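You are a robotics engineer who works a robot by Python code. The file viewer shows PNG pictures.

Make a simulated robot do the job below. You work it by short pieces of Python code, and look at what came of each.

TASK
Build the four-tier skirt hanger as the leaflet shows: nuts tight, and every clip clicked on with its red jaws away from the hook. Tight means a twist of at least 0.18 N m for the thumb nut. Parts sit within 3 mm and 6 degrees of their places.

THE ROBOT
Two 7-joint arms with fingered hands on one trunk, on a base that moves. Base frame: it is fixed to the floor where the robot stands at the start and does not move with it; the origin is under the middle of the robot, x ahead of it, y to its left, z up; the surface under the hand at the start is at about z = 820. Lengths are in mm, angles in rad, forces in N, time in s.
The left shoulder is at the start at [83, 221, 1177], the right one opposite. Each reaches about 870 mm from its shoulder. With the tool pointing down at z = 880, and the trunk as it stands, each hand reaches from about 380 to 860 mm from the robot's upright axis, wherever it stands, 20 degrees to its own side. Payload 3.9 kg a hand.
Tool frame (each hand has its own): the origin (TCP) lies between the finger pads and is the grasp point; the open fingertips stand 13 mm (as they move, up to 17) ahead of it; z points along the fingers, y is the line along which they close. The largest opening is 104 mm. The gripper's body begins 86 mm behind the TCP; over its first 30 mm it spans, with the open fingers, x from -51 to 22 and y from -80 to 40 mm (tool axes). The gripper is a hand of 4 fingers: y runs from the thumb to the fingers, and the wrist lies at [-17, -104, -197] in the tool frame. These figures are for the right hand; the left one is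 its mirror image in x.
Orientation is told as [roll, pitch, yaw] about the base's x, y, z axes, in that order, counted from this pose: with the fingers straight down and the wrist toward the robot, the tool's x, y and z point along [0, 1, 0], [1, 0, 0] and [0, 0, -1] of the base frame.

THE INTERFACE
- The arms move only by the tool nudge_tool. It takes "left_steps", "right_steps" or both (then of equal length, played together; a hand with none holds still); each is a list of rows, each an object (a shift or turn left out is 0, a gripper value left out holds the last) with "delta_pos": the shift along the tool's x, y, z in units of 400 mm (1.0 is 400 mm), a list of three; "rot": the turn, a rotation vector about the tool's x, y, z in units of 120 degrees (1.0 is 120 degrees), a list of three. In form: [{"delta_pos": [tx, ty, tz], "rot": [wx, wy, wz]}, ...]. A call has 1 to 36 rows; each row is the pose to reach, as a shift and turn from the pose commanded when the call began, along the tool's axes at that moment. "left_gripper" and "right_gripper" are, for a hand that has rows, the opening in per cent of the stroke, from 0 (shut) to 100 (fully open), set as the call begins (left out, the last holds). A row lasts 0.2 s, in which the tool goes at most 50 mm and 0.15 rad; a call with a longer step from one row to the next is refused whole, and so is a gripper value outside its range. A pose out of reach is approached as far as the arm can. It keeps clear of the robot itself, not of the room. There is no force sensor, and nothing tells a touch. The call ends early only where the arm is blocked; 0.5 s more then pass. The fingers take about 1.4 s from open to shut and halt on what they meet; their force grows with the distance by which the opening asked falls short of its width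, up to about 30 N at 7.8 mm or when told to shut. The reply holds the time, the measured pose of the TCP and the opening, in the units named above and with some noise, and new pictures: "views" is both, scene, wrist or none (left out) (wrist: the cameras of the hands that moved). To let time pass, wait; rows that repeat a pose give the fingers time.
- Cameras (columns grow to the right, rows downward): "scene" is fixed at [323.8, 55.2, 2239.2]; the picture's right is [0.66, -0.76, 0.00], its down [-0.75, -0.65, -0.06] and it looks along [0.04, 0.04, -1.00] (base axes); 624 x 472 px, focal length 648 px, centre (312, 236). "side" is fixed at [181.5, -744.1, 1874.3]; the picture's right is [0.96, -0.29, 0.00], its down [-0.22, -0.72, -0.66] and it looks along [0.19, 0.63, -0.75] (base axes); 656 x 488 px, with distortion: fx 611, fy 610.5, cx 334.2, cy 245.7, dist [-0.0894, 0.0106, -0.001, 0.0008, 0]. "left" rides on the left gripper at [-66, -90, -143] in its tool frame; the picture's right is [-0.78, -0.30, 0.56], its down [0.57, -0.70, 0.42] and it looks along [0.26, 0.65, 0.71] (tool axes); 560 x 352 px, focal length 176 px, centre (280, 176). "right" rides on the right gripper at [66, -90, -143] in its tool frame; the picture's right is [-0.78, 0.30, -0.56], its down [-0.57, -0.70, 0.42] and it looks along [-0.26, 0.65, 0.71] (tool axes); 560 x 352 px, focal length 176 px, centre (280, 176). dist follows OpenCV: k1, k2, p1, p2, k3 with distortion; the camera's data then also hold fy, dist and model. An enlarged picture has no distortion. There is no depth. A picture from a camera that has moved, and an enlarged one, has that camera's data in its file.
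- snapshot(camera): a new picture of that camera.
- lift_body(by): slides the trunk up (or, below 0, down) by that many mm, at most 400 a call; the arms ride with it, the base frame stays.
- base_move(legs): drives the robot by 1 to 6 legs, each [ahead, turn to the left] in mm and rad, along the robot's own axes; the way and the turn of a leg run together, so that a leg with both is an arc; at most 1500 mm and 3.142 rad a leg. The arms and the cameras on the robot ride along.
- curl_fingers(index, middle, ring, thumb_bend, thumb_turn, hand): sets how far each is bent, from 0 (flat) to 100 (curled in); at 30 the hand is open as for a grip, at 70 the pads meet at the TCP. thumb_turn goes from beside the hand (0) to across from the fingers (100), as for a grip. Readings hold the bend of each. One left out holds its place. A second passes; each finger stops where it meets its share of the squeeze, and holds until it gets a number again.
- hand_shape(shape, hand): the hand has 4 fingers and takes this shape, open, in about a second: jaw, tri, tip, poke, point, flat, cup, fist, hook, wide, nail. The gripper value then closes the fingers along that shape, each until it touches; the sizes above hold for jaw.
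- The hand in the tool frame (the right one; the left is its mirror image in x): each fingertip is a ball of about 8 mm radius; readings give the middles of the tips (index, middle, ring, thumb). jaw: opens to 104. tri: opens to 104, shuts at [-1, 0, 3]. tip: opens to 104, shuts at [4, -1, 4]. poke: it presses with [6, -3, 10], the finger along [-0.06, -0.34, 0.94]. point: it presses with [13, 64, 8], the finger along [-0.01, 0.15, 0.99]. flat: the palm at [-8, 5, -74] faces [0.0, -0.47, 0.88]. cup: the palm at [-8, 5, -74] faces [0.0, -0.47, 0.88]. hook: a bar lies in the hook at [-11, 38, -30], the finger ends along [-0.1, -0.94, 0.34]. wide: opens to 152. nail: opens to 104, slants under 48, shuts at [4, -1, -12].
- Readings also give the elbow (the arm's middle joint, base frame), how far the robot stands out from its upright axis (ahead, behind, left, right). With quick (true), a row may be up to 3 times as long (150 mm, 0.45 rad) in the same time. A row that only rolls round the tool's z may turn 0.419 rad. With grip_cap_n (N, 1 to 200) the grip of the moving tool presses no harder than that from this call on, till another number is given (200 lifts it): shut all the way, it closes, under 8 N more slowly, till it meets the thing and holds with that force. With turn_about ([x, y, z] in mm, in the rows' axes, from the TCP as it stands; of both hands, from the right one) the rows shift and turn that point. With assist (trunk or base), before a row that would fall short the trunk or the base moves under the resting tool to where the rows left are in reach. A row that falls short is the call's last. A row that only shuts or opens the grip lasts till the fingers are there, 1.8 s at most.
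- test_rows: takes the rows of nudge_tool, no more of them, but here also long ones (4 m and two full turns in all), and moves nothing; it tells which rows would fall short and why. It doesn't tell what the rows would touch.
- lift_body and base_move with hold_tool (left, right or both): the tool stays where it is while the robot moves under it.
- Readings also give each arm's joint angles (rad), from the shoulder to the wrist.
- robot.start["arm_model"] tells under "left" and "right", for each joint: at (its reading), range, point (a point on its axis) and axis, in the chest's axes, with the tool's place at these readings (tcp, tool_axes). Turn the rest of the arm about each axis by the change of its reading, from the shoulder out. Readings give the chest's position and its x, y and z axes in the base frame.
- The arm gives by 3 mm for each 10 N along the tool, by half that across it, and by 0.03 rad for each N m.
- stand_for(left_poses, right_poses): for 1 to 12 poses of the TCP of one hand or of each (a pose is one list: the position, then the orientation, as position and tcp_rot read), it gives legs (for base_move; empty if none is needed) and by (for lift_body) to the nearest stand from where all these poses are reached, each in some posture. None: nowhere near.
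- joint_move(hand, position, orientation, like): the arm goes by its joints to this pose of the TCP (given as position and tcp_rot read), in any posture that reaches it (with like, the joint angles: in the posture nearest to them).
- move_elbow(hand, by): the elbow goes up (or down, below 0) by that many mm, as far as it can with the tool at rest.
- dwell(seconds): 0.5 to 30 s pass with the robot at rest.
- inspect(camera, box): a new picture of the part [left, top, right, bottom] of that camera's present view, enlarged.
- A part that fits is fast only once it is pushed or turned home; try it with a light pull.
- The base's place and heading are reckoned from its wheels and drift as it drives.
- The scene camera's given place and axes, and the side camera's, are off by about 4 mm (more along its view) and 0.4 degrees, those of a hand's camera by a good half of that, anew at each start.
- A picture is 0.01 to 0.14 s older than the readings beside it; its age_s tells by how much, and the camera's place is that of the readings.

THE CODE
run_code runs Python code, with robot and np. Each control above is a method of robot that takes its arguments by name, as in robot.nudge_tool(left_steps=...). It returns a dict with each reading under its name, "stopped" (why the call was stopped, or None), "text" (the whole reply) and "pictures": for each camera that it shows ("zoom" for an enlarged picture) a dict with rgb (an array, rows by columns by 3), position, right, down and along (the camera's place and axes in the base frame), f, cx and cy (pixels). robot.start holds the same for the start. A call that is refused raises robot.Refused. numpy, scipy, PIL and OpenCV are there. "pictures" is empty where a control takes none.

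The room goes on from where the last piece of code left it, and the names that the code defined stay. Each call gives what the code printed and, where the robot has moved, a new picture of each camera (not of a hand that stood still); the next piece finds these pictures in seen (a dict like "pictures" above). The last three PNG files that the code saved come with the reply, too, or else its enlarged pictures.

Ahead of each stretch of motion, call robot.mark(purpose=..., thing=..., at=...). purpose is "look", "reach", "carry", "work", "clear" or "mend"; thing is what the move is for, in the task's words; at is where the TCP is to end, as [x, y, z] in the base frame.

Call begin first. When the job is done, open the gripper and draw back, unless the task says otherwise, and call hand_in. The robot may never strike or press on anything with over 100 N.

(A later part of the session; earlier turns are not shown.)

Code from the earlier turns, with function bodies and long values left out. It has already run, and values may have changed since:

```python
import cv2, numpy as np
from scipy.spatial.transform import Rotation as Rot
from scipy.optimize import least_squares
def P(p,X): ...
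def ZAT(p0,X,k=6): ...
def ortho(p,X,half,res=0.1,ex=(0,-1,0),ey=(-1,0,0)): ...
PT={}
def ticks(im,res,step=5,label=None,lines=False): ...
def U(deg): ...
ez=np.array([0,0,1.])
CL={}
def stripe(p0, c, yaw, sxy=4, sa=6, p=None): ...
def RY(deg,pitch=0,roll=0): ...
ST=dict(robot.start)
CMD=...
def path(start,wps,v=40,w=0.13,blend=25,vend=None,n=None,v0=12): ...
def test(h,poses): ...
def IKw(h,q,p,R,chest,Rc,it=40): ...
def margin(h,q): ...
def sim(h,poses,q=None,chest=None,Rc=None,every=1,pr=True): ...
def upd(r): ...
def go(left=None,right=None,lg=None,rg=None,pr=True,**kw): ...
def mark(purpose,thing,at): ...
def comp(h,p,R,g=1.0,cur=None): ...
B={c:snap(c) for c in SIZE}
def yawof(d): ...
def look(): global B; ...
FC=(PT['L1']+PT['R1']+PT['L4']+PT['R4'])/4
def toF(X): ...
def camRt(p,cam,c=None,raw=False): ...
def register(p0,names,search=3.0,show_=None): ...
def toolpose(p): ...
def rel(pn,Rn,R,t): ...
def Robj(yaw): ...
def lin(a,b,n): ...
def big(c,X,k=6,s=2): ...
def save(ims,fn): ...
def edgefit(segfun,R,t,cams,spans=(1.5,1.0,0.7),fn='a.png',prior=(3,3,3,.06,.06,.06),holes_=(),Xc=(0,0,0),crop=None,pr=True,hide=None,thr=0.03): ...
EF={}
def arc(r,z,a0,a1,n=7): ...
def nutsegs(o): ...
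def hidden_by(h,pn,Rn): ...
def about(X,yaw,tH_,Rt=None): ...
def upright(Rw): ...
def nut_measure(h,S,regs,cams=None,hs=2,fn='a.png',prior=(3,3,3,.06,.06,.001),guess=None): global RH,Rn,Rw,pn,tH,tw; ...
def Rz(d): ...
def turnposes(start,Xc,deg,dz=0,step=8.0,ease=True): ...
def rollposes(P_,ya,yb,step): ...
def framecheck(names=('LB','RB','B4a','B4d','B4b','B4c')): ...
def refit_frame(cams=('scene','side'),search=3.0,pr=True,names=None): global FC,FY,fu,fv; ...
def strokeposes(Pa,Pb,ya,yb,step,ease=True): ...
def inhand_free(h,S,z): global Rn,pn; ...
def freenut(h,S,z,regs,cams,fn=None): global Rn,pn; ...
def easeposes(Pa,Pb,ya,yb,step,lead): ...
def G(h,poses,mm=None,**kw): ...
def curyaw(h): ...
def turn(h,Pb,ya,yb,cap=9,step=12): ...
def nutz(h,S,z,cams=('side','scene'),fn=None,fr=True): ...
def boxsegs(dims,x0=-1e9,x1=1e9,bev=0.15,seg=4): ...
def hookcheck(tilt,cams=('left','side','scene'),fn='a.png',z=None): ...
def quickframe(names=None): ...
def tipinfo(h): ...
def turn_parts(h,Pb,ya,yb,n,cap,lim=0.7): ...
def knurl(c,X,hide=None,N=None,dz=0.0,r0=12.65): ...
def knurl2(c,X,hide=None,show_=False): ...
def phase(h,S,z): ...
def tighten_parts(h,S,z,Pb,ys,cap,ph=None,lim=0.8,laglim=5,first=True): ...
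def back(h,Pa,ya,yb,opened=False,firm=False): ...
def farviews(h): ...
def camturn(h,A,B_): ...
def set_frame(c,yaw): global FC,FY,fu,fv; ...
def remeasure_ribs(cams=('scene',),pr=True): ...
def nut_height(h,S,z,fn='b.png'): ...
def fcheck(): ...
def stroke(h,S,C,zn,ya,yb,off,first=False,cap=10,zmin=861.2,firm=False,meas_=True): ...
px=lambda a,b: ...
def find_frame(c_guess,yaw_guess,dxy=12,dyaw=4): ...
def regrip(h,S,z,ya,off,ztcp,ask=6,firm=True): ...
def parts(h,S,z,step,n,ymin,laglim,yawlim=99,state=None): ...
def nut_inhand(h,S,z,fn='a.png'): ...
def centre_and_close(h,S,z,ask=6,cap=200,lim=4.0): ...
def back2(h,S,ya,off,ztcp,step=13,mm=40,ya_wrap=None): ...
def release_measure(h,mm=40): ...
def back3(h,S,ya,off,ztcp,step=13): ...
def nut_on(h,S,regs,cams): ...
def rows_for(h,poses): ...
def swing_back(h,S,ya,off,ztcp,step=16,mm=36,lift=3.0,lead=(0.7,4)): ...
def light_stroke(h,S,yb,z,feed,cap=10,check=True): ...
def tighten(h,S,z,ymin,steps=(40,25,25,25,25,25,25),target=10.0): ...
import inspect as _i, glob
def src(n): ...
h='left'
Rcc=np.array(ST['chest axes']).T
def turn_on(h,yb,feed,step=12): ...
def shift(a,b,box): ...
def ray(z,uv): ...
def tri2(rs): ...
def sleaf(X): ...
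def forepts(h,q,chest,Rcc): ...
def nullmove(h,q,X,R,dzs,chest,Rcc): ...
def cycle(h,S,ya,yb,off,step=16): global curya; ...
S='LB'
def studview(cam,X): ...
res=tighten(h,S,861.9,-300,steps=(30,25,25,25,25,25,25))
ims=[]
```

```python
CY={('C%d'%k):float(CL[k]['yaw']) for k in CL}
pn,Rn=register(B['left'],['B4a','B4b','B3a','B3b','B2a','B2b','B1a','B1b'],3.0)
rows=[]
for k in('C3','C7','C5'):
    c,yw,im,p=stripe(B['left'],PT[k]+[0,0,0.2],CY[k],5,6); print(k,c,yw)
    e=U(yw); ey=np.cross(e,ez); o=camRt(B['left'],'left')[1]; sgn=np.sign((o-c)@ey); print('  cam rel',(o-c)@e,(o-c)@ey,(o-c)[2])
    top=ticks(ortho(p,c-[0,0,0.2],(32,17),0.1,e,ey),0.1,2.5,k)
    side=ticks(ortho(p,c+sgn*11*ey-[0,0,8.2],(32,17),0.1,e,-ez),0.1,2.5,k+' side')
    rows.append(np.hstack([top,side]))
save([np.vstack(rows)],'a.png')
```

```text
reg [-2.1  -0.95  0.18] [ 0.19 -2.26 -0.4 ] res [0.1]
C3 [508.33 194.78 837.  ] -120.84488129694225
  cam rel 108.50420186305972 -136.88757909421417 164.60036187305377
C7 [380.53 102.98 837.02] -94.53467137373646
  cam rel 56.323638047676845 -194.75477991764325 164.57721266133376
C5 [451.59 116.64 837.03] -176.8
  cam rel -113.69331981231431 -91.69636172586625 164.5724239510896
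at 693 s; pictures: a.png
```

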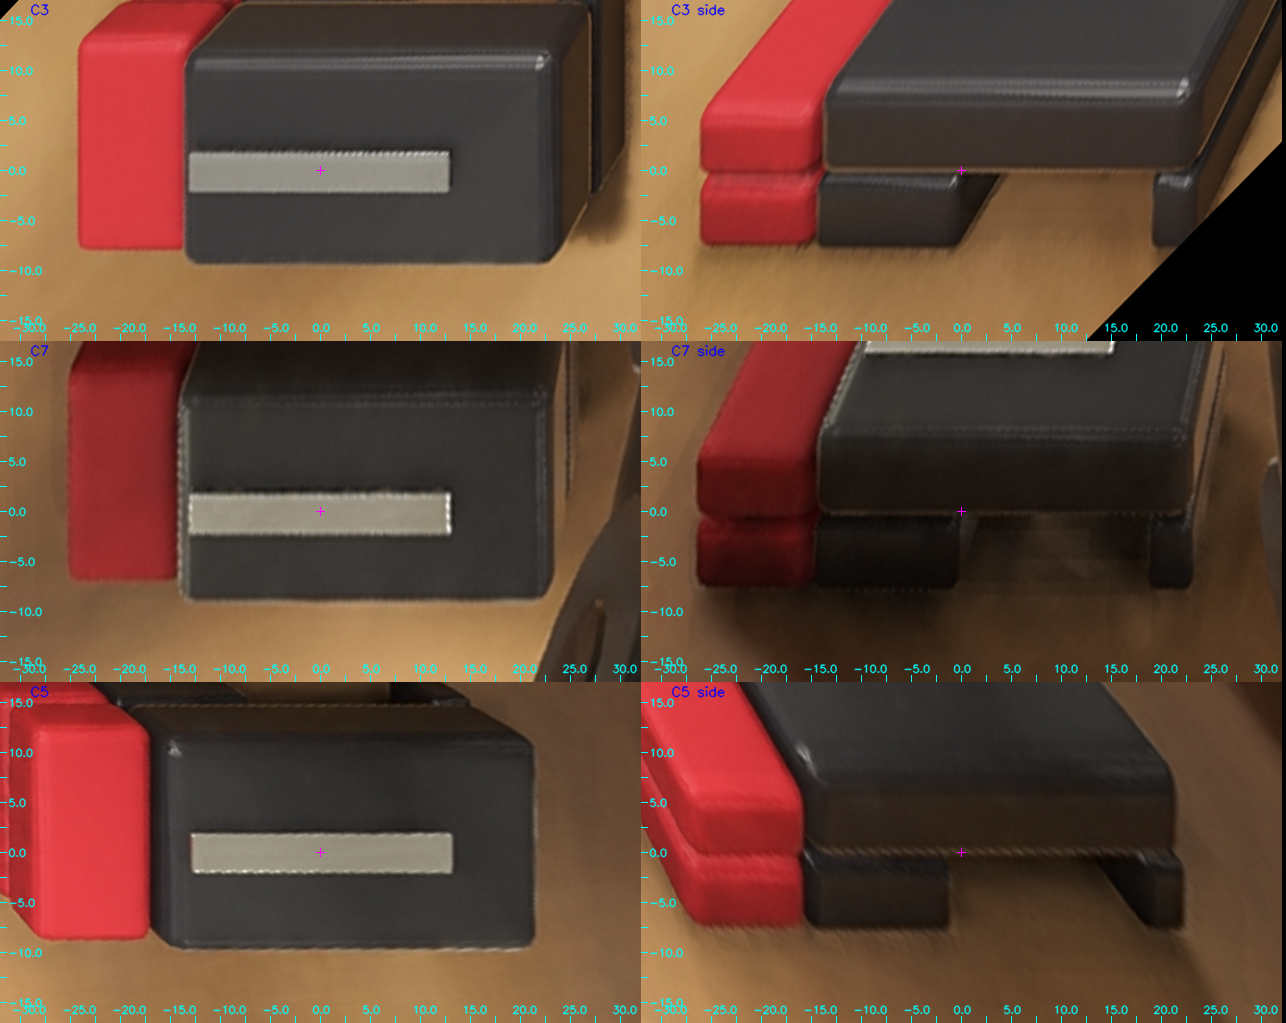

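```python
open('lib21.py','w').write('''
# clip frame: origin on the black top over the slot's middle, x red->black, z down
CP=dict(xr=-35.8,xb=-23.95,xe=13.75,slot=9.55,w=11.0,wr=11.0,t=8.0,H=15.8,zr=1.7,r=1.2,rr=1.2,sx0=-21.95,sx1=4.05,sw=2.0,sz=-0.8)
def clipboxes(p):
    return [((p['xb'],-p['w'],0),(p['xe'],p['w'],p['t']),p['r'],0),((p['xb'],-p['w'],p['t']),(-p['slot'],p['w'],p['H']),p['r'],0),((p['slot'],-p['w'],p['t']),(p['xe'],p['w'],p['H']),min(p['r'],1.0),0),
            ((p['xr'],-p['wr'],p['zr']),(p['xb'],p['wr'],p['t']+.2),p['rr'],1),((p['xr'],-p['wr'],p['t']+.6),(p['xb'],p['wr'],p['H']),p['rr'],1)]
def _hit(X,d,lo,hi):
    with np.errstate(divide='ignore',invalid='ignore'):
        a=(lo-X)/d; b=(hi-X)/d
    t0=np.minimum(a,b).max(); t1=np.maximum(a,b).min(); return t1>max(t0,0)
def clipseg(p,o,key):
    if key[0]=='s':
        _,side,k,n=key; f=(k+np.linspace(.15,.85,5))/n
        if side<2:
            s=(-1,1)[side]; return np.c_[p['sx0']+(p['sx1']-p['sx0'])*f,np.full(5,s*p['sw']),np.full(5,p['sz'])]
        return np.c_[np.full(5,p[('sx0','sx1')[side-2]]),p['sw']*(2*f-1)*.8,np.full(5,p['sz'])]
    b,ax,s1,s2,k,n=key; lo,hi,r,col=clipboxes(p)[b]; lo=np.array(lo)+r; hi=np.array(hi)-r; a1,a2=(ax+1)%3,(ax+2)%3
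    X=np.zeros((5,3)); X[:,ax]=lo[ax]+(hi[ax]-lo[ax])*(k+np.linspace(.15,.85,5))/n; X[:,a1]=hi[a1] if s1>0 else lo[a1]; X[:,a2]=hi[a2] if s2>0 else lo[a2]
    v=o-X[2]; m=np.zeros(3); m[a1]=s1*abs(v[a2]); m[a2]=s2*abs(v[a1]); return X+r*m/np.linalg.norm(m)
def clipkeys(p,o,zmax=99):
    keys=[('s',s,k,6) for s in(0,1) for k in range(6)]+[('s',s,0,1) for s in(2,3)]; bx=clipboxes(p)
    for b,(lo,hi,r,col) in enumerate(bx):
        for ax in range(3):
            n=max(1,int(round((hi[ax]-lo[ax]-2*r)/4.5)))
            for s1 in(-1,1):
                for s2 in(-1,1):
                    for k in range(n):
                        key=(b,ax,s1,s2,k,n); X=clipseg(p,o,key); v=o-X[2]; v/=np.linalg.norm(v)
                        if (v[(ax+1)%3]*s1>0)==(v[(ax+2)%3]*s2>0) or X[2,2]>zmax: continue
                        ok=True
                        for j,(l2,h2,r2,c2) in enumerate(bx):
                            if j==b: continue
                            l2=np.array(l2); h2=np.array(h2)
                            for Xi in(X[0],X[4]):
                                if _hit(Xi,v,l2+.2,h2-.2) or (c2==col and _hit(Xi,-v,l2-.4,h2+.4)): ok=False
                        if ok: keys.append(key)
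    return keys
def clipsegs(zmax=99):
    def f(o): return [(clipseg(CP,o,k),1.0 if k[0]=='s' else 0.8) for k in clipkeys(CP,o,zmax)]
    return f
def clipfit(R,t,cams,spans=(2.5,1.2,.7),prior=(3,3,3,.06,.06,.06),hide=None,fn='a.png',zmax=99,pr=True):
    return edgefit(clipsegs(zmax),R,t,cams,spans=spans,prior=prior,Xc=(-11,0,5),crop=36,hide=hide,fn=fn,pr=pr)
''')
exec(open('lib21.py').read())
CPOSE={}
ims=[]
for k in('C3','C4','C5','C6','C7'):
    R=Robj(CY[k]); t=PT[k]+R[:,0]*8.95; t[2]=836.8
    R,t=clipfit(R,t,['left'],prior=(3,3,.01,.001,.001,.06),fn=None); CPOSE[k]=(R,t); ims+=EF['ims']; print(k,t,yawof(R[:,0]))
save(ims[:4],'a.png')
```

```text
edgefit: 52 edges, inliers [52], rms 0.14
C3 [503.97 186.23 836.8 ] -120.7594170889
 edgefit: 48 edges, inliers [47], rms 0.10
C4 [516.21 110.19 836.8 ] -67.08011731565831
 edgefit: 51 edges, inliers [51], rms 0.14
C5 [443.19 115.73 836.8 ] -176.68806881718504
 edgefit: 50 edges, inliers [50], rms 0.16
C6 [442.5  163.41 836.8 ] -27.33099044044554
 edgefit: 53 edges, inliers [53], rms 0.14
C7 [380.59  93.71 836.8 ] -94.4152096714738
at 693 s; pictures: a.png
```

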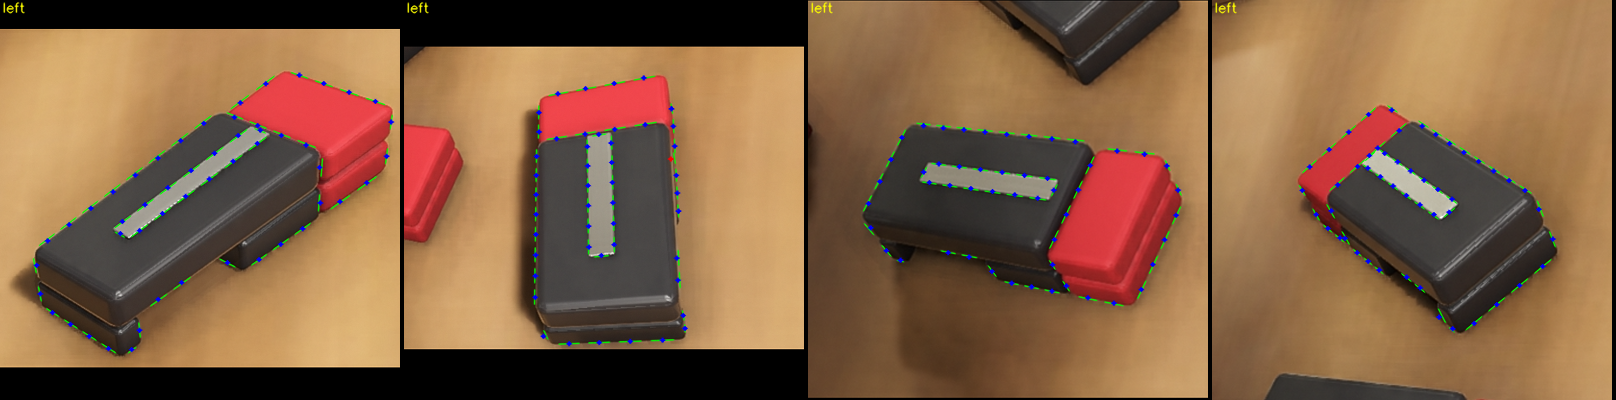

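```python
def collect(cam,R,t,span=0.6):
    p=ZAT(B[cam],t+R@np.array([-11,0,5.])); im=cv2.GaussianBlur(np.sqrt(np.asarray(p['rgb']).astype(np.float32)),(0,0),0.8); Rc_,o=camRt(p,cam); ol=R.T@(o-t); out=[]
    for key in clipkeys(CP,ol):
        X=clipseg(CP,ol,key); W=t+X@R.T; uv=P(p,W)
        if uv.min()<4 or uv[:,0].max()>im.shape[1]-4 or uv[:,1].max()>im.shape[0]-4: continue
        d=uv[-1]-uv[0]; d/=np.linalg.norm(d); nr=np.array([-d[1],d[0]]); mm=((W[2]-o)@Rc_[:,2])/p['f']
        s=np.arange(-span/mm,span/mm+.01,.1); q=(uv[:,None,:]+s[None,:,None]*nr-.5).astype(np.float32)
        v=cv2.remap(im,q[...,0],q[...,1],1).mean(0); gm=np.linalg.norm(cv2.GaussianBlur(np.gradient(v,axis=0),(1,0),0,sigmaY=max(2,0.15/mm/.1)),axis=1); i=gm.argmax()
        if 0<i<len(s)-1 and gm[i]>0.015: out.append((key,uv[2]+s[i]*nr,nr,mm))
    return (p,Rc_,o,ol,out)
data=[]
for k in CPOSE: data.append((k,'left',collect('left',*CPOSE[k])))
for k in('C1','C2','C8','C5','C6','C7'):
    R=Robj(CY[k]); t=PT[k]+R[:,0]*8.95; t[2]=836.8
    R,t=clipfit(R,t,['scene'],prior=(3,3,.01,.001,.001,.06),fn=None,pr=False); print(k,t,yawof(R[:,0]),EF['n'],EF['rms'])
    if k not in CPOSE: CPOSE[k]=(R,t)
    CPOSE[k+'s']=(R,t); data.append((k+'s','scene',collect('scene',R,t,0.9)))
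names=['xr','xb','xe','slot','w','wr','t','H','zr','r','sx0','sx1','sw','sz']
def res(x):
    p=dict(CP); p.update(zip(names,x[:len(names)])); p['rr']=p['r']; r=[]
    for i,(k,cam,(pic,Rc_,o,ol,out)) in enumerate(data):
        R,t=CPOSE[k]; d=x[len(names)+4*i:][:4]; R=Rz(d[3])@R; t=t+d[:3]
        X=np.array([clipseg(p,ol,m[0])[2] for m in out]); q=(t+X@R.T-o)@Rc_; uv=np.c_[pic['cx']+pic['f']*q[:,0]/q[:,2],pic['cy']+pic['f']*q[:,1]/q[:,2]]
        r+=list(((uv-np.array([m[1] for m in out]))*np.array([m[2] for m in out])).sum(1)*np.array([m[3] for m in out])/(0.1 if cam=='left' else .2)); r.append(d[2]/0.3)
    return np.r_[r,(x[:len(names)]-[CP[n] for n in names])/0.4]
s=least_squares(res,np.r_[[CP[n] for n in names],np.zeros(4*len(data))],loss='cauchy',f_scale=1.5,max_nfev=12)
print(dict(zip(names,s.x.round(2)))); print(s.x[len(names):].reshape(-1,4).round(2)); print(np.sqrt(np.mean(s.fun**2)))
```

```text
C1 [732.18 170.14 836.8 ] -165.9726402176209 [48] 0.11100851337395302
C2 [659.29 161.56 836.8 ] 11.52498310020812 [42] 0.09308973688091765
C8 [394.86 -19.59 836.8 ] 88.79419046527028 [42] 0.19060436039995152
C5 [443.06 116.25 836.8 ] -177.14448084532305 [41] 0.16563644295321922
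C6 [441.77 164.09 836.8 ] -26.99919059223797 [43] 0.13544997674990905
C7 [379.98  94.24 836.8 ] -94.37652894679078 [34] 0.1324556882354148
{'xr': np.float64(-35.81), 'xb': np.float64(-24.04), 'xe': np.float64(13.73), 'slot': np.float64(9.45), 'w': np.float64(10.91), 'wr': np.float64(10.89), 't': np.float64(7.67), 'H': np.float64(15.4), 'zr': np.float64(1.4), 'r': np.float64(1.36), 'sx0': np.float64(-21.94), 'sx1': np.float64(4.0), 'sw': np.float64(1.97), 'sz': np.float64(-1.29)}
[[ 0.18 -0.41  0.15 -0.17]
 [ 0.21 -0.31  0.28  0.02]
 [ 0.15 -0.23  0.03 -0.06]
 [ 0.22 -0.19 -0.07  0.23]
 [ 0.34 -0.14 -0.02 -0.35]
 [-0.09 -0.04  0.03 -0.03]
 [-0.01 -0.05  0.03 -0.04]
 [-0.04 -0.01 -0.04 -0.15]
 [-0.02  0.01 -0.05 -0.17]
 [-0.02 -0.02 -0.01  0.03]
 [-0.01 -0.   -0.01  0.13]]
0.961952297355912
at 693 s; pictures: 9693_zoom.png, 9694_zoom.png, 9695_zoom.png
```

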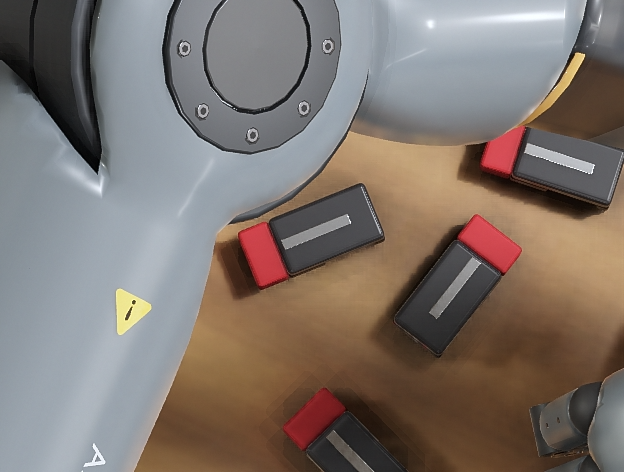

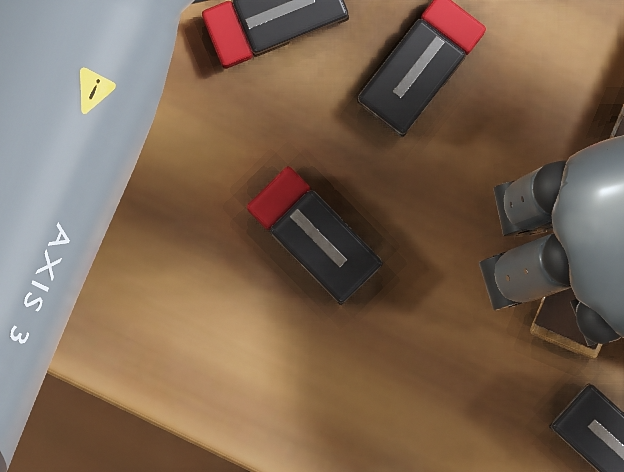

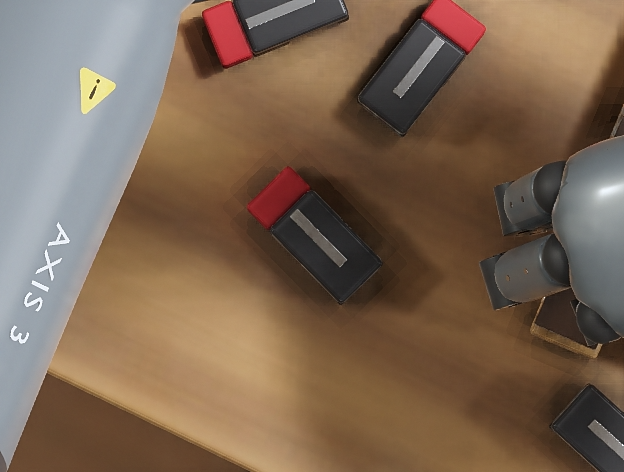

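```python
CP.update(dict(zip(names,[float(a) for a in s.x[:len(names)]]))); CP['rr']=CP['r']
for k in('C1','C2','C8','C5','C6','C7'): CPOSE[k]=CPOSE.pop(k+'s')
def place_pose(name):
    """seated pose of a clip at place L1..L4 / R1..R4"""
    i=name[1]; a,b=('a','b') if name[0]=='L' else ('c','d'); t=(PT['B'+i+a]+PT['B'+i+b])/2; d=PT['B'+i+'a']+PT['B'+i+'b']-PT['B'+i+'c']-PT['B'+i+'d']
    return Robj(yawof(d)-90),np.r_[t[:2],840.8+CP['t']]
for nm in('L1','L2','L3','L4','R1','R2','R3','R4'): R,t=place_pose(nm); print(nm,t.round(1),round(yawof(R[:,0]),2),toF(t)[:2].round(2))
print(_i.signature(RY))
R,t=CPOSE['C6']; y6=yawof(R[:,0]); g6=t+R@np.array([-11.05,0,2.0]); print(g6,y6)
p0,R0_=CMD['left']
psL=path(CMD['left'],[(p0+[0,0,35],R0_),(p0+[-5,40,50],RY(-150)),(g6+[0,-20,75],RY(-80)),(g6+[0,0,50],RY(y6))],v=40,w=0.14,blend=20,vend=8)
print(len(psL),test('left',psL)['text'][:300]); qL,w=sim('left',psL,every=4); print(w)
for tgt,yw in(((500,-520,960),-40),((450,-540,960),-20),((520,-480,960),-60)):
    psR=path(CMD['right'],[(np.array(tgt,float),RY(yw))],v=30); print(len(psR),test('right',psR)['text'][:120]); qR,w=sim('right',psR,every=100); print(w)
```

```text
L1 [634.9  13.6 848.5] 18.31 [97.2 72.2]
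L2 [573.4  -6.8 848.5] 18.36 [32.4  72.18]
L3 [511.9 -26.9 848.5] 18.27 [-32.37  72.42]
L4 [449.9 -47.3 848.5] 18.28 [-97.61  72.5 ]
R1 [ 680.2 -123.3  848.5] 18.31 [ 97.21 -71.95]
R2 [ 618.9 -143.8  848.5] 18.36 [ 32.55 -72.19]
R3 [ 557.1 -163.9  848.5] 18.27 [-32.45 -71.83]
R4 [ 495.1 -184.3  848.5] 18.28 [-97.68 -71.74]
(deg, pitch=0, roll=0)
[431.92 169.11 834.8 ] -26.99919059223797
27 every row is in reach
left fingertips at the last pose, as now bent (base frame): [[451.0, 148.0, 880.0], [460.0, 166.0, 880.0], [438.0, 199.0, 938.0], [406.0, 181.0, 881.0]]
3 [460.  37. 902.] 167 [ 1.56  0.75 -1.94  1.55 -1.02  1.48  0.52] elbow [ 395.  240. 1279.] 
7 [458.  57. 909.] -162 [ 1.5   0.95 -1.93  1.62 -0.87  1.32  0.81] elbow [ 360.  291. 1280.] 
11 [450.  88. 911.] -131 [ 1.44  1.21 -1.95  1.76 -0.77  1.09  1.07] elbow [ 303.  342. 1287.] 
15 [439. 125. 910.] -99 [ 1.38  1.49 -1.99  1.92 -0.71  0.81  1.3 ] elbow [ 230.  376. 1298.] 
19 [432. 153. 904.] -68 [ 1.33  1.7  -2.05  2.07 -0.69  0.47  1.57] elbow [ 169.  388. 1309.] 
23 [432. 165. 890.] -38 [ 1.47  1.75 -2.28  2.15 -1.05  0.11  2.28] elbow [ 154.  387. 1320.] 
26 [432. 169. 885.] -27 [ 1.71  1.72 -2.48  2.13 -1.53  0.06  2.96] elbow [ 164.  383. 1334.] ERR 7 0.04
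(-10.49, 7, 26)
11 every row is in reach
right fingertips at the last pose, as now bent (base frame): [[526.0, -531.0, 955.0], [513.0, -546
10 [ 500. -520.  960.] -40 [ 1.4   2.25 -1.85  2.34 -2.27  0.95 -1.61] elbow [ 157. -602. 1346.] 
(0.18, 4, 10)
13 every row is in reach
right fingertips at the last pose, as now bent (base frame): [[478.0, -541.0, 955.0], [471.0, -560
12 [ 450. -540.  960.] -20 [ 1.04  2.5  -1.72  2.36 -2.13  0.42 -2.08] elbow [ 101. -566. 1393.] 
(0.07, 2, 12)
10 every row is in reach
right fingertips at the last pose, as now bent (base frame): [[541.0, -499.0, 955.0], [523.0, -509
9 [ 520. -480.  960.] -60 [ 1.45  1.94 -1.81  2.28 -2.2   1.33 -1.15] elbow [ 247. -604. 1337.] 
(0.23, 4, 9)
at 693 s; pictures: scene, side
```

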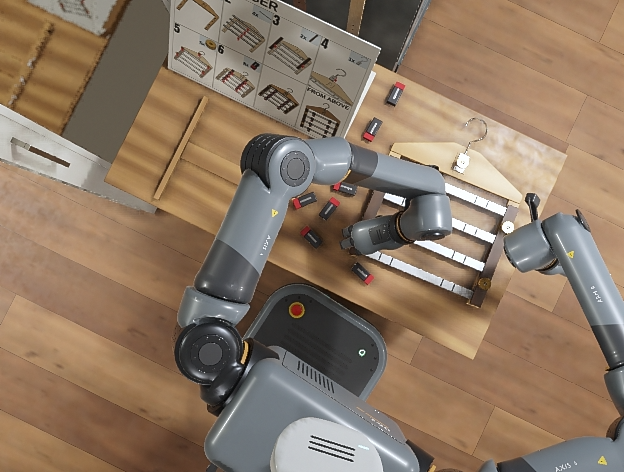

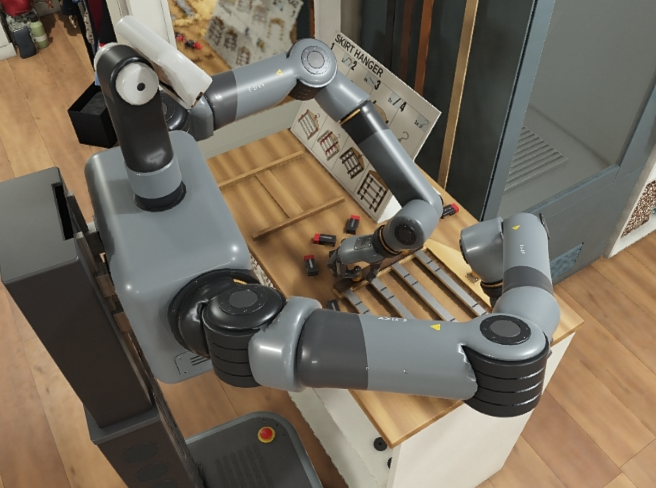

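```python
open('lib22.py','w').write('''
def handballs(op=60):
    """left hand as balls (x,y,z,r) in the tool frame"""
    y=op/2+8; caps=[]
    for x in(-8,11):
        a=np.array([x,y,4.]); b=a+[0,13,-13]; c=np.array([x,max(b[1]+6,42),-40]); caps+=[(a,b,9),(b,c,10.5),(c,np.array([x,38,-90]),11)]
    caps+=[(np.array([30,45,-45.]),np.array([35,38,-90.]),13),(np.array([30,45,-45.]),np.array([30,-5,-55.]),11)]
    a=np.array([0,-y,2.]); b=a+[0,-15,-14]; caps+=[(a,b,10),(b,np.array([0,-56,-45.]),12),(np.array([0,-56,-45.]),np.array([5,-45,-95.]),17)]
    for x in(0,30): caps+=[(np.array([x,-55,-112.]),np.array([x,20,-100.]),23)]
    caps+=[(np.array([17,-55,-130.]),np.array([17,-104,-197.]),42),(np.array([-66,-90,-143.]),np.array([-71,-103,-157.]),20),(np.array([-66,-100,-155.]),np.array([0,-70,-150.]),12)]
    return np.vstack([np.c_[np.linspace(a,b,5),np.full(5,r)] for a,b,r in caps])
def leafgap(poses,q=None,op=60,pr=False):
    q=np.array(ST['left_joint angles']) if q is None else q.copy(); ch=np.array(ST['chest position']); Rc_=np.array(ST['chest axes']).T; Hb=handballs(op); out=[]
    for p,R in poses:
        q,e,ea,pts=IKw('left',q,p,R,ch,Rc_); d=sleaf(p+Hb[:,:3]@R.T)-Hb[:,3]; out.append((d.min(),d.argmin()//5,sleaf(forepts('left',q,ch,Rc_)[0]).min(),margin('left',q)[0] if e<1 and ea<.01 else -1,q[5]))
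    out=np.array(out)
    if pr: print(out.round(2).T)
    return out,q
''')
exec(open('lib22.py').read())
def clipgrip(k,flip=0,depth=6.0):
    R,t=CPOSE[k]; return t+R@np.array([-11.05,0,0])-[0,0,depth],yawof(R[:,0])+flip
g2,y2=clipgrip('C2'); g1,y1=clipgrip('C1',180); print(g2,y2,g1,y1)
p0,R0_=CMD['left']
for roll in(0,10,15,20,25):
    Rg=RY(y2,0,roll)
    psL=path(CMD['left'],[(p0+[0,0,40],R0_),(np.array([500,0,915.]),RY(-130)),(np.array([580,10,915.]),RY(-40)),(g2+[-10,-60,70],RY(y2,0,roll)),(g2+[0,-10,40],Rg),(g2,Rg)],v=40,w=0.14,blend=20,vend=8)
    o,q_=leafgap(psL,op=62); print(roll,len(psL),'hand',o[:,0].min().round(),o[o[:,0].argmin(),1],'fore',o[:,2].min().round(),'margin',o[:,3].min().round(2),q_.round(2))
    Rg=RY(y1,0,roll); ps1=lin(psL[-4],(g1+[0,-10,40],Rg),4)+lin((g1+[0,-10,40],Rg),(g1,Rg),3); o,q1=leafgap(ps1,q_,op=62); print('   C1 hand',o[:,0].min().round(),o[o[:,0].argmin(),1],'fore',o[:,2].min().round(),'margin',o[:,3].min().round(2),q1.round(2))
```

```text
[648.46 159.36 830.8 ] 11.52498310020812 [742.9  172.81 830.8 ] 14.027359782379108
0 34 hand -4.0 12.0 fore 88.0 margin 0.04 [ 1.42  1.03 -2.15  1.77  0.39 -0.65  1.98]
   C1 hand 0.0 13.0 fore 21.0 margin 0.42 [ 1.43  0.8  -2.13  1.37  0.73 -0.51  1.77]
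10 34 hand 14.0 12.0 fore 101.0 margin 0.04 [ 1.46  0.94 -2.15  1.77  0.5  -0.83  1.86]
   C1 hand 26.0 13.0 fore 49.0 margin 0.44 [ 1.45  0.73 -2.12  1.35  0.8  -0.7   1.65]
15 34 hand 23.0 12.0 fore 102.0 margin 0.04 [ 1.47  0.89 -2.16  1.76  0.55 -0.92  1.81]
   C1 hand 38.0 13.0 fore 62.0 margin 0.45 [ 1.45  0.68 -2.11  1.33  0.82 -0.78  1.59]
20 34 hand 32.0 12.0 fore 102.0 margin 0.04 [ 1.48  0.84 -2.16  1.74  0.59 -1.    1.77]
   C1 hand 49.0 13.0 fore 76.0 margin 0.45 [ 1.44  0.64 -2.11  1.3   0.84 -0.87  1.54]
25 34 hand 37.0 9.0 fore 102.0 margin 0.05 [ 1.49  0.79 -2.17  1.72  0.63 -1.08  1.73]
   C1 hand 58.0 7.0 fore 90.0 margin 0.45 [ 1.44  0.58 -2.11  1.26  0.86 -0.94  1.5 ]
at 693 s; pictures: none, as the robot has not moved
```

```python
oc=camRt(B['side'],'side')[1]; tg=[place_pose(n)[1] for n in('L1','L2','L3','L4','R1','R2','R3','R4')]
def losgap(pts,tcp):
    S_=np.vstack([np.linspace(a,b,8) for a,b in((pts[1],pts[3]),(pts[3],pts[5]),(pts[5],tcp))]); out=[]
    for X in tg:
        d=(oc-X)/np.linalg.norm(oc-X); out.append(np.linalg.norm(np.cross(S_-X,d),axis=1).min())
    return np.array(out)
ch=np.array(ST['chest position']); cands=[]
for x in(520,580,640):
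    for y in(-480,-540,-600):
        for yw in(-60,-40,-20):
            tgt=np.array([x,y,950.]); psR=path(CMD['right'],[(tgt,RY(yw))],v=45); qR,w=sim('right',psR,pr=False); pts=IKw('right',qR,tgt,RY(yw),ch,Rcc)[3]
            cands.append((losgap(pts,tgt).min().round(),w[0],x,y,yw,pts[3].round().tolist()))
for c in sorted(cands,reverse=True)[:14]: print(c)
```

```text
(np.float64(140.0), 0.27, 520, -600, -20, [146.0, -596.0, 1357.0])
(np.float64(139.0), 0.32, 520, -600, -40, [158.0, -601.0, 1349.0])
(np.float64(139.0), 0.29, 520, -540, -20, [152.0, -600.0, 1351.0])
(np.float64(137.0), 0.4, 520, -600, -60, [186.0, -606.0, 1344.0])
(np.float64(136.0), 0.45, 580, -600, -20, [196.0, -607.0, 1342.0])
(np.float64(134.0), 0.48, 580, -600, -40, [213.0, -607.0, 1340.0])
(np.float64(134.0), 0.45, 580, -540, -20, [207.0, -607.0, 1340.0])
(np.float64(129.0), 0.46, 580, -540, -40, [231.0, -606.0, 1338.0])
(np.float64(127.0), 0.47, 580, -600, -60, [241.0, -605.0, 1336.0])
(np.float64(126.0), 0.49, 640, -600, -20, [249.0, -605.0, 1332.0])
(np.float64(125.0), 0.28, 520, -540, -40, [175.0, -605.0, 1345.0])
(np.float64(122.0), 0.49, 640, -540, -20, [260.0, -603.0, 1332.0])
(np.float64(119.0), 0.48, 640, -600, -40, [265.0, -602.0, 1330.0])
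(np.float64(119.0), 0.47, 580, -540, -60, [264.0, -602.0, 1333.0])
at 693 s; pictures: none, as the robot has not moved
```

```python
im=cv2.resize(B['right']['rgb'],None,fx=2,fy=2,interpolation=cv2.INTER_CUBIC)
for X in([580,-540,950],[580,-540,0],[231,-606,1338]):
    uv=P(B['right'],np.array(X,float))*2; print(uv); cv2.circle(im,tuple(int(a) for a in uv),6,(255,0,255),2)
save([im],'a.png')
```

```text
[770.12 375.26]
[451.38 498.68]
[3081.9   857.95]
at 693 s; pictures: a.png
```

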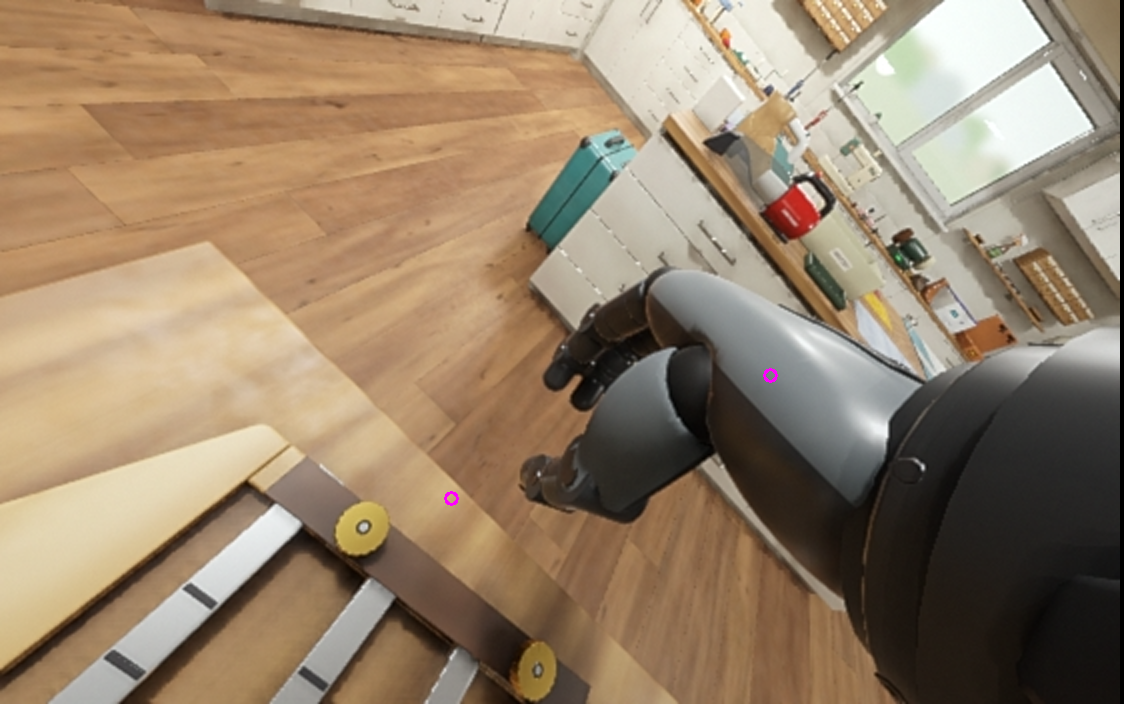

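```python
h='left'; Rg=RY(y2,0,15); offL=np.array([-1.3,-0.4,-0.9]); tipc=np.array([-4,-1,4.])
gT=g2-Rg@tipc-offL
psL=path(CMD['left'],[(p0+[0,0,42],R0_),(np.array([505,5,915.]),RY(-135)),(np.array([595,30,905.]),RY(-45)),(gT+[-8,-50,62],Rg),(gT+[0,-10,42],Rg)],v=40,w=0.14,blend=20,vend=8,v0=9)
o,q_=leafgap(psL,op=104); print(len(psL),o[:,0].min().round(),o[:,2].min().round(),o[:,3].min().round(2),q_.round(2)); print(test('left',psL)['text'][:100])
psR=path(CMD['right'],[(np.array([580,-540,950.]),RY(-40))],v=25)
mark('reach','clip',gT)
go(left=psL,right=psR)
r=upd(robot.hand_shape(shape='tip',hand='left')); print(ST['left_fingertips'],ST['left_opening'],ST['left_joint angles'],ST['left_elbow'])
look(); refit_frame()
```

```text
33 29.0 87.0 0.05 [ 1.59  0.95 -2.16  1.86  0.64 -0.95  1.76]
every row is in reach
left fingertips at the last pose, as now bent (base frame): [[677.0, 150.0, 87
t=700.6 left [650.4 152.4 878.5] rpy [15.18  0.23 11.63] | meas-cmd [ 0.22 -0.33 -0.1 ] mrad [2.33 4.56 1.84] | open 37.6
t=700.6 right [ 580.1 -541.4  948.3] rpy [  0.06  -0.06 -39.88] | meas-cmd [ 0.1 -1.4 -1.7] mrad [ 0.12 -1.41  2.13] | open 36.0
[[-11.9, 55.4, 4.0], [10.2, -2.9, -43.4], [29.4, -6.8, -54.2], [-0.8, -59.7, 1.1]] 102.0 [1.724, 0.867, -2.335, 1.859, 0.674, -0.867, 1.881] [373.0, 260.2, 1323.5]
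 frame moved [0.03 0.01 0.  ] inliers 30/32 now [565.4 -85.5] 18.31
at 702 s; pictures: scene, right, left, side, 9737_zoom.png, 9738_zoom.png, 9739_zoom.png
```

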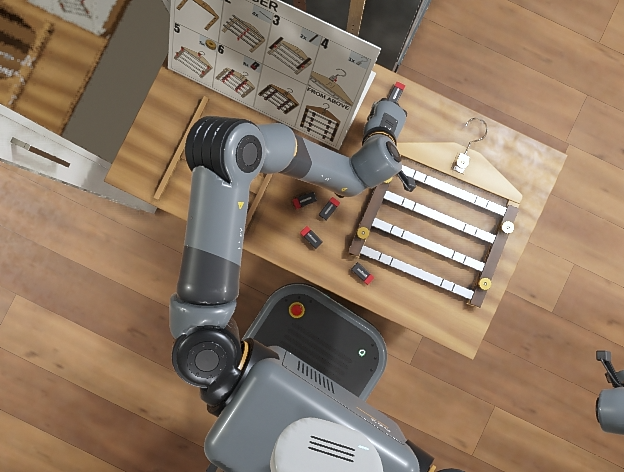

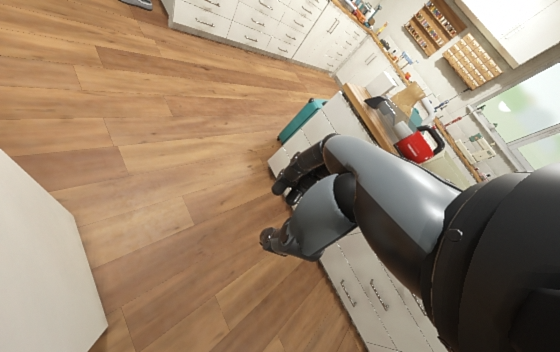

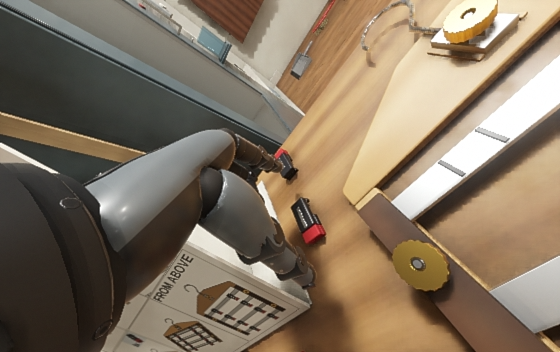

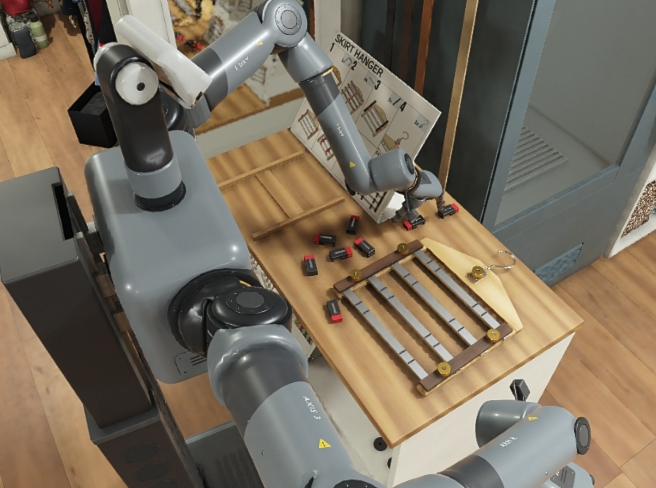

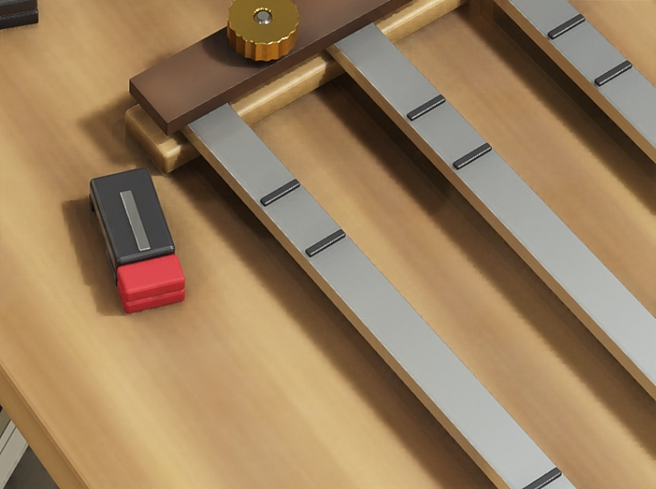

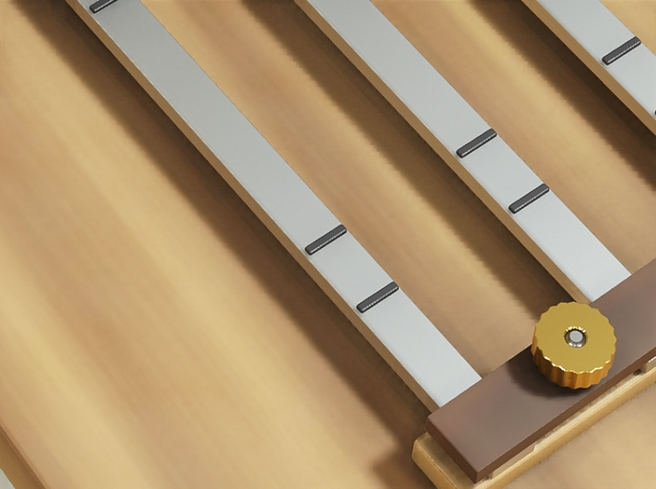

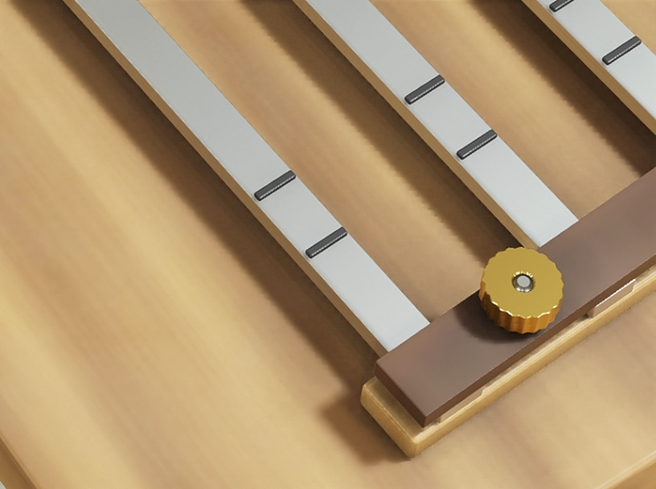

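```python
PINCH=np.array([-4.85,0,3.5]); SKEW=7.9
def Rlen(yaw,roll=0): return Rz(yaw)@Rot.from_euler('x',roll,degrees=True).as_matrix()@Rz(SKEW)@RY(0)
print(Rz(10).round(3), (Rlen(y2,15)@np.array([-9.1,65.5,0])/66.1), U(y2))
pn,Rn=toolpose(B[h]); Rw,tw=clipfit(*CPOSE['C2'],[h],prior=(3,3,.3,.003,.003,.06),hide=hidden_by(h,pn,Rn),fn='a.png'); print(tw-CPOSE['C2'][1],yawof(Rw[:,0]),pn-CMD[h][0])
Rg=Rlen(yawof(Rw[:,0]),15); gw=tw+Rw@np.array([-11.05,0,5.5]); pg=gw-Rg@PINCH
tc=comp(h,pg,Rg,cur=(pn,Rn)); print(tc[0],pg)
ps=path(CMD[h],[(tc[0]+[0,0,22],tc[1]),(tc[0]+[0,0,12],tc[1])],v=12,w=0.06,blend=8,vend=5,v0=6,n=4)
o,q_=leafgap(ps+[tc],op=64); print(len(ps),o[:,0].min(),o[:,2].min())
G(h,ps,62); print(ST['left_fingertips'])
look(); pn,Rn=toolpose(B[h]); Rw,tw=clipfit(Rw,tw,[h],prior=(3,3,.3,.003,.003,.06),hide=hidden_by(h,pn,Rn),fn='b.png')
ft=pn+np.array(ST['left_fingertips'])[[0,3]]@Rn.T; print('tips in clip frame',((ft-tw)@Rw).round(1))
```

```text
[[ 0.98 -0.17  0.  ]
 [ 0.17  0.98  0.  ]
 [ 0.    0.    1.  ]] [ 0.98  0.2  -0.  ] [0.98 0.2  0.  ]
 edgefit: 52 edges, inliers [52], rms 0.09
[ 0.09 -1.32 -0.15] 11.420122410513477 [ 0.16 -1.68 -1.72]
[646.99 163.27 837.49] [647.15 161.59 835.77]
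4 16.545354343217944 118.01531035576083
t=702.8 left [647.2 162.2 848.5] rpy [14.55 -1.89 19.25] | meas-cmd [ 0.21 -1.07 -0.99] mrad [-1.61  3.1   2.01] | open 55.9
[[-9.8, 30.9, 4.3], [10.8, -2.9, -47.2], [30.3, -7.1, -54.3], [-0.1, -36.0, 3.3]]
 edgefit: 50 edges, inliers [50], rms 0.10
tips in clip frame [[ 21.4   0.5  -6.8]
 [-46.2   0.7  -7.7]]
at 703 s; pictures: scene, left, side, a.png, b.png
```

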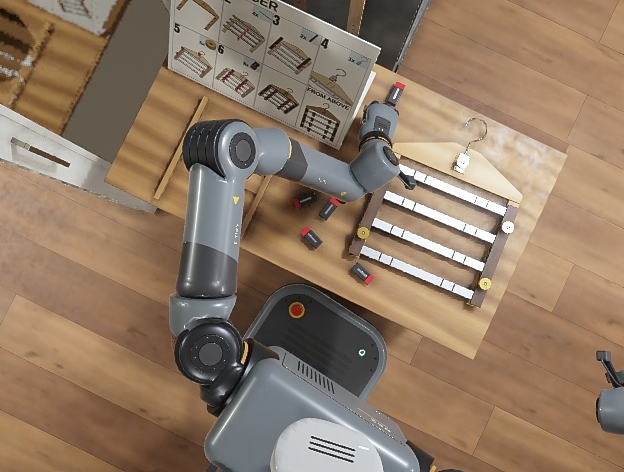

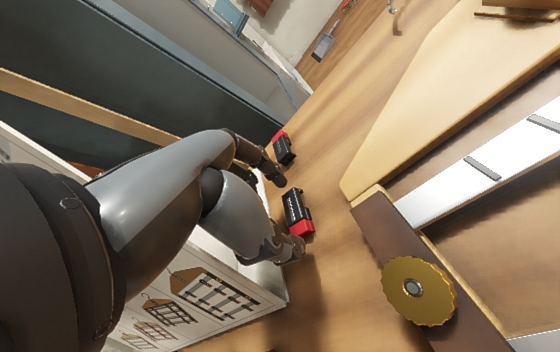

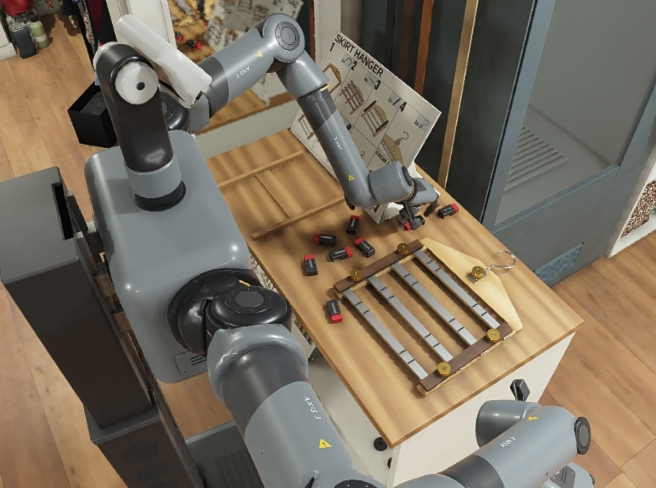

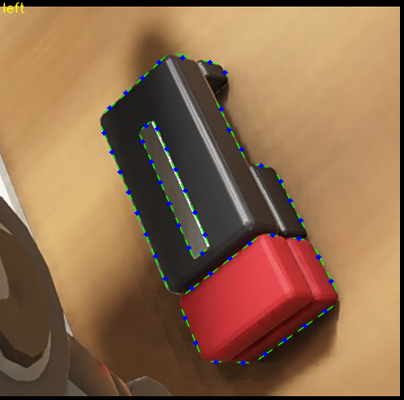

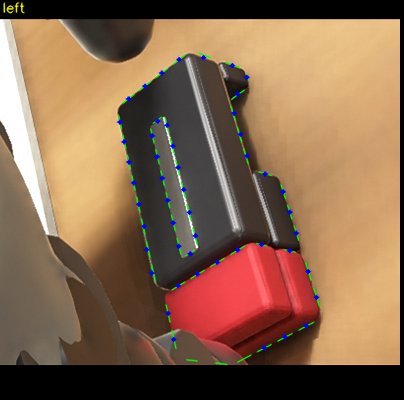

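```python
def tips_in(Rw,tw,pn,Rn,idx=(0,3)): return ((pn+np.array(ST['left_fingertips'])[list(idx)]@Rn.T)-tw)@Rw
tp=tips_in(Rw,tw,pn,Rn); d=Rw@(np.array([-11.05,0,5.3])-tp.mean(0)); p,R=CMD[h]; print(d)
G(h,[(p+d*[1,1,0.0],R),(p+d*[1,1,.3],R),(p+d*[1,1,.7],R),(p+d*[1,1,.93],R),(p+d,R)],72,pr=False)
look(); pn,Rn=toolpose(B[h]); Rw,tw=clipfit(Rw,tw,[h],prior=(3,3,.3,.003,.003,.06),hide=hidden_by(h,pn,Rn),fn='a.png'); print(tw,tips_in(Rw,tw,pn,Rn).round(1),ST['left_opening'])
```

```text
[  1.2    0.89 -12.57]
 edgefit: 52 edges, inliers [52], rms 0.10
[658.92 160.05 836.85] [[ 33.6  -0.6   4.5]
 [-54.8   0.6   5. ]] 72.1
at 705 s; pictures: scene, left, side, a.png
```

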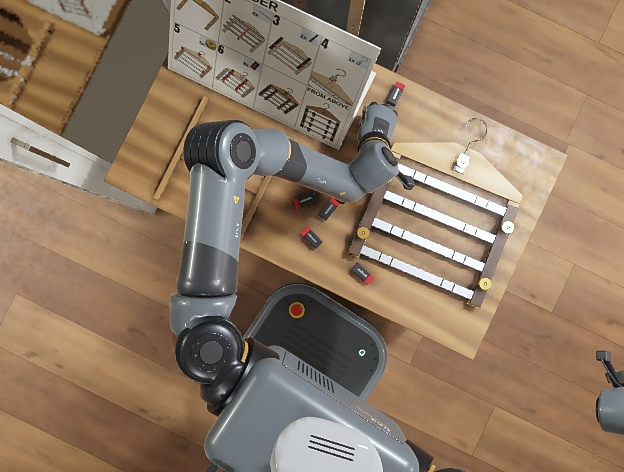

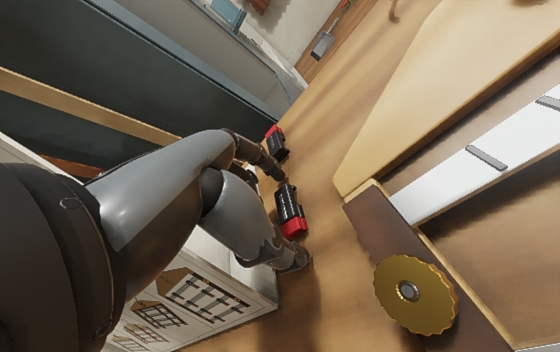

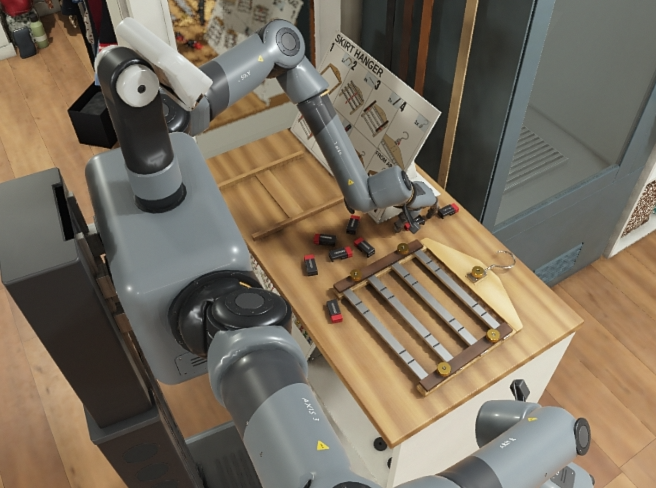

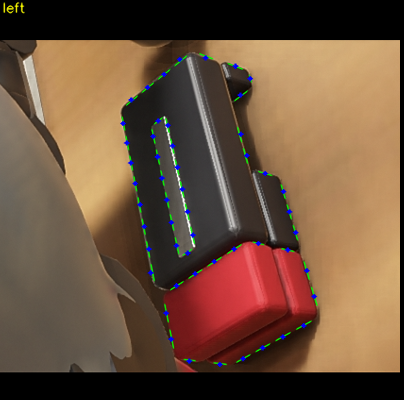

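```python
p,R=CMD[h]; G(h,[(p-[0.3,0,0.5],R)]*5,0,grip_cap_n=200,pr=False)
look(); pn,Rn=toolpose(B[h]); Rw,tw=clipfit(Rw,tw,[h],prior=(3,3,1,.06,.06,.06),hide=hidden_by(h,pn,Rn),fn='a.png'); RH,tH=rel(pn,Rn,Rw,tw)
print(tw,yawof(Rw[:,0]),'tilt',np.degrees(Rw[:2,2]),tips_in(Rw,tw,pn,Rn).round(1),ST['left_opening'],tH)
```

```text
edgefit: 39 edges, inliers [37], rms 0.13
[657.48 160.29 837.82] 9.0965015205541 tilt [-1.97  0.41] [[ 16.6  -1.3   6.6]
 [-43.1  -1.7   6.3]] 36.8 [-5.67  9.22 -2.71]
at 707 s; pictures: scene, left, side, a.png
```

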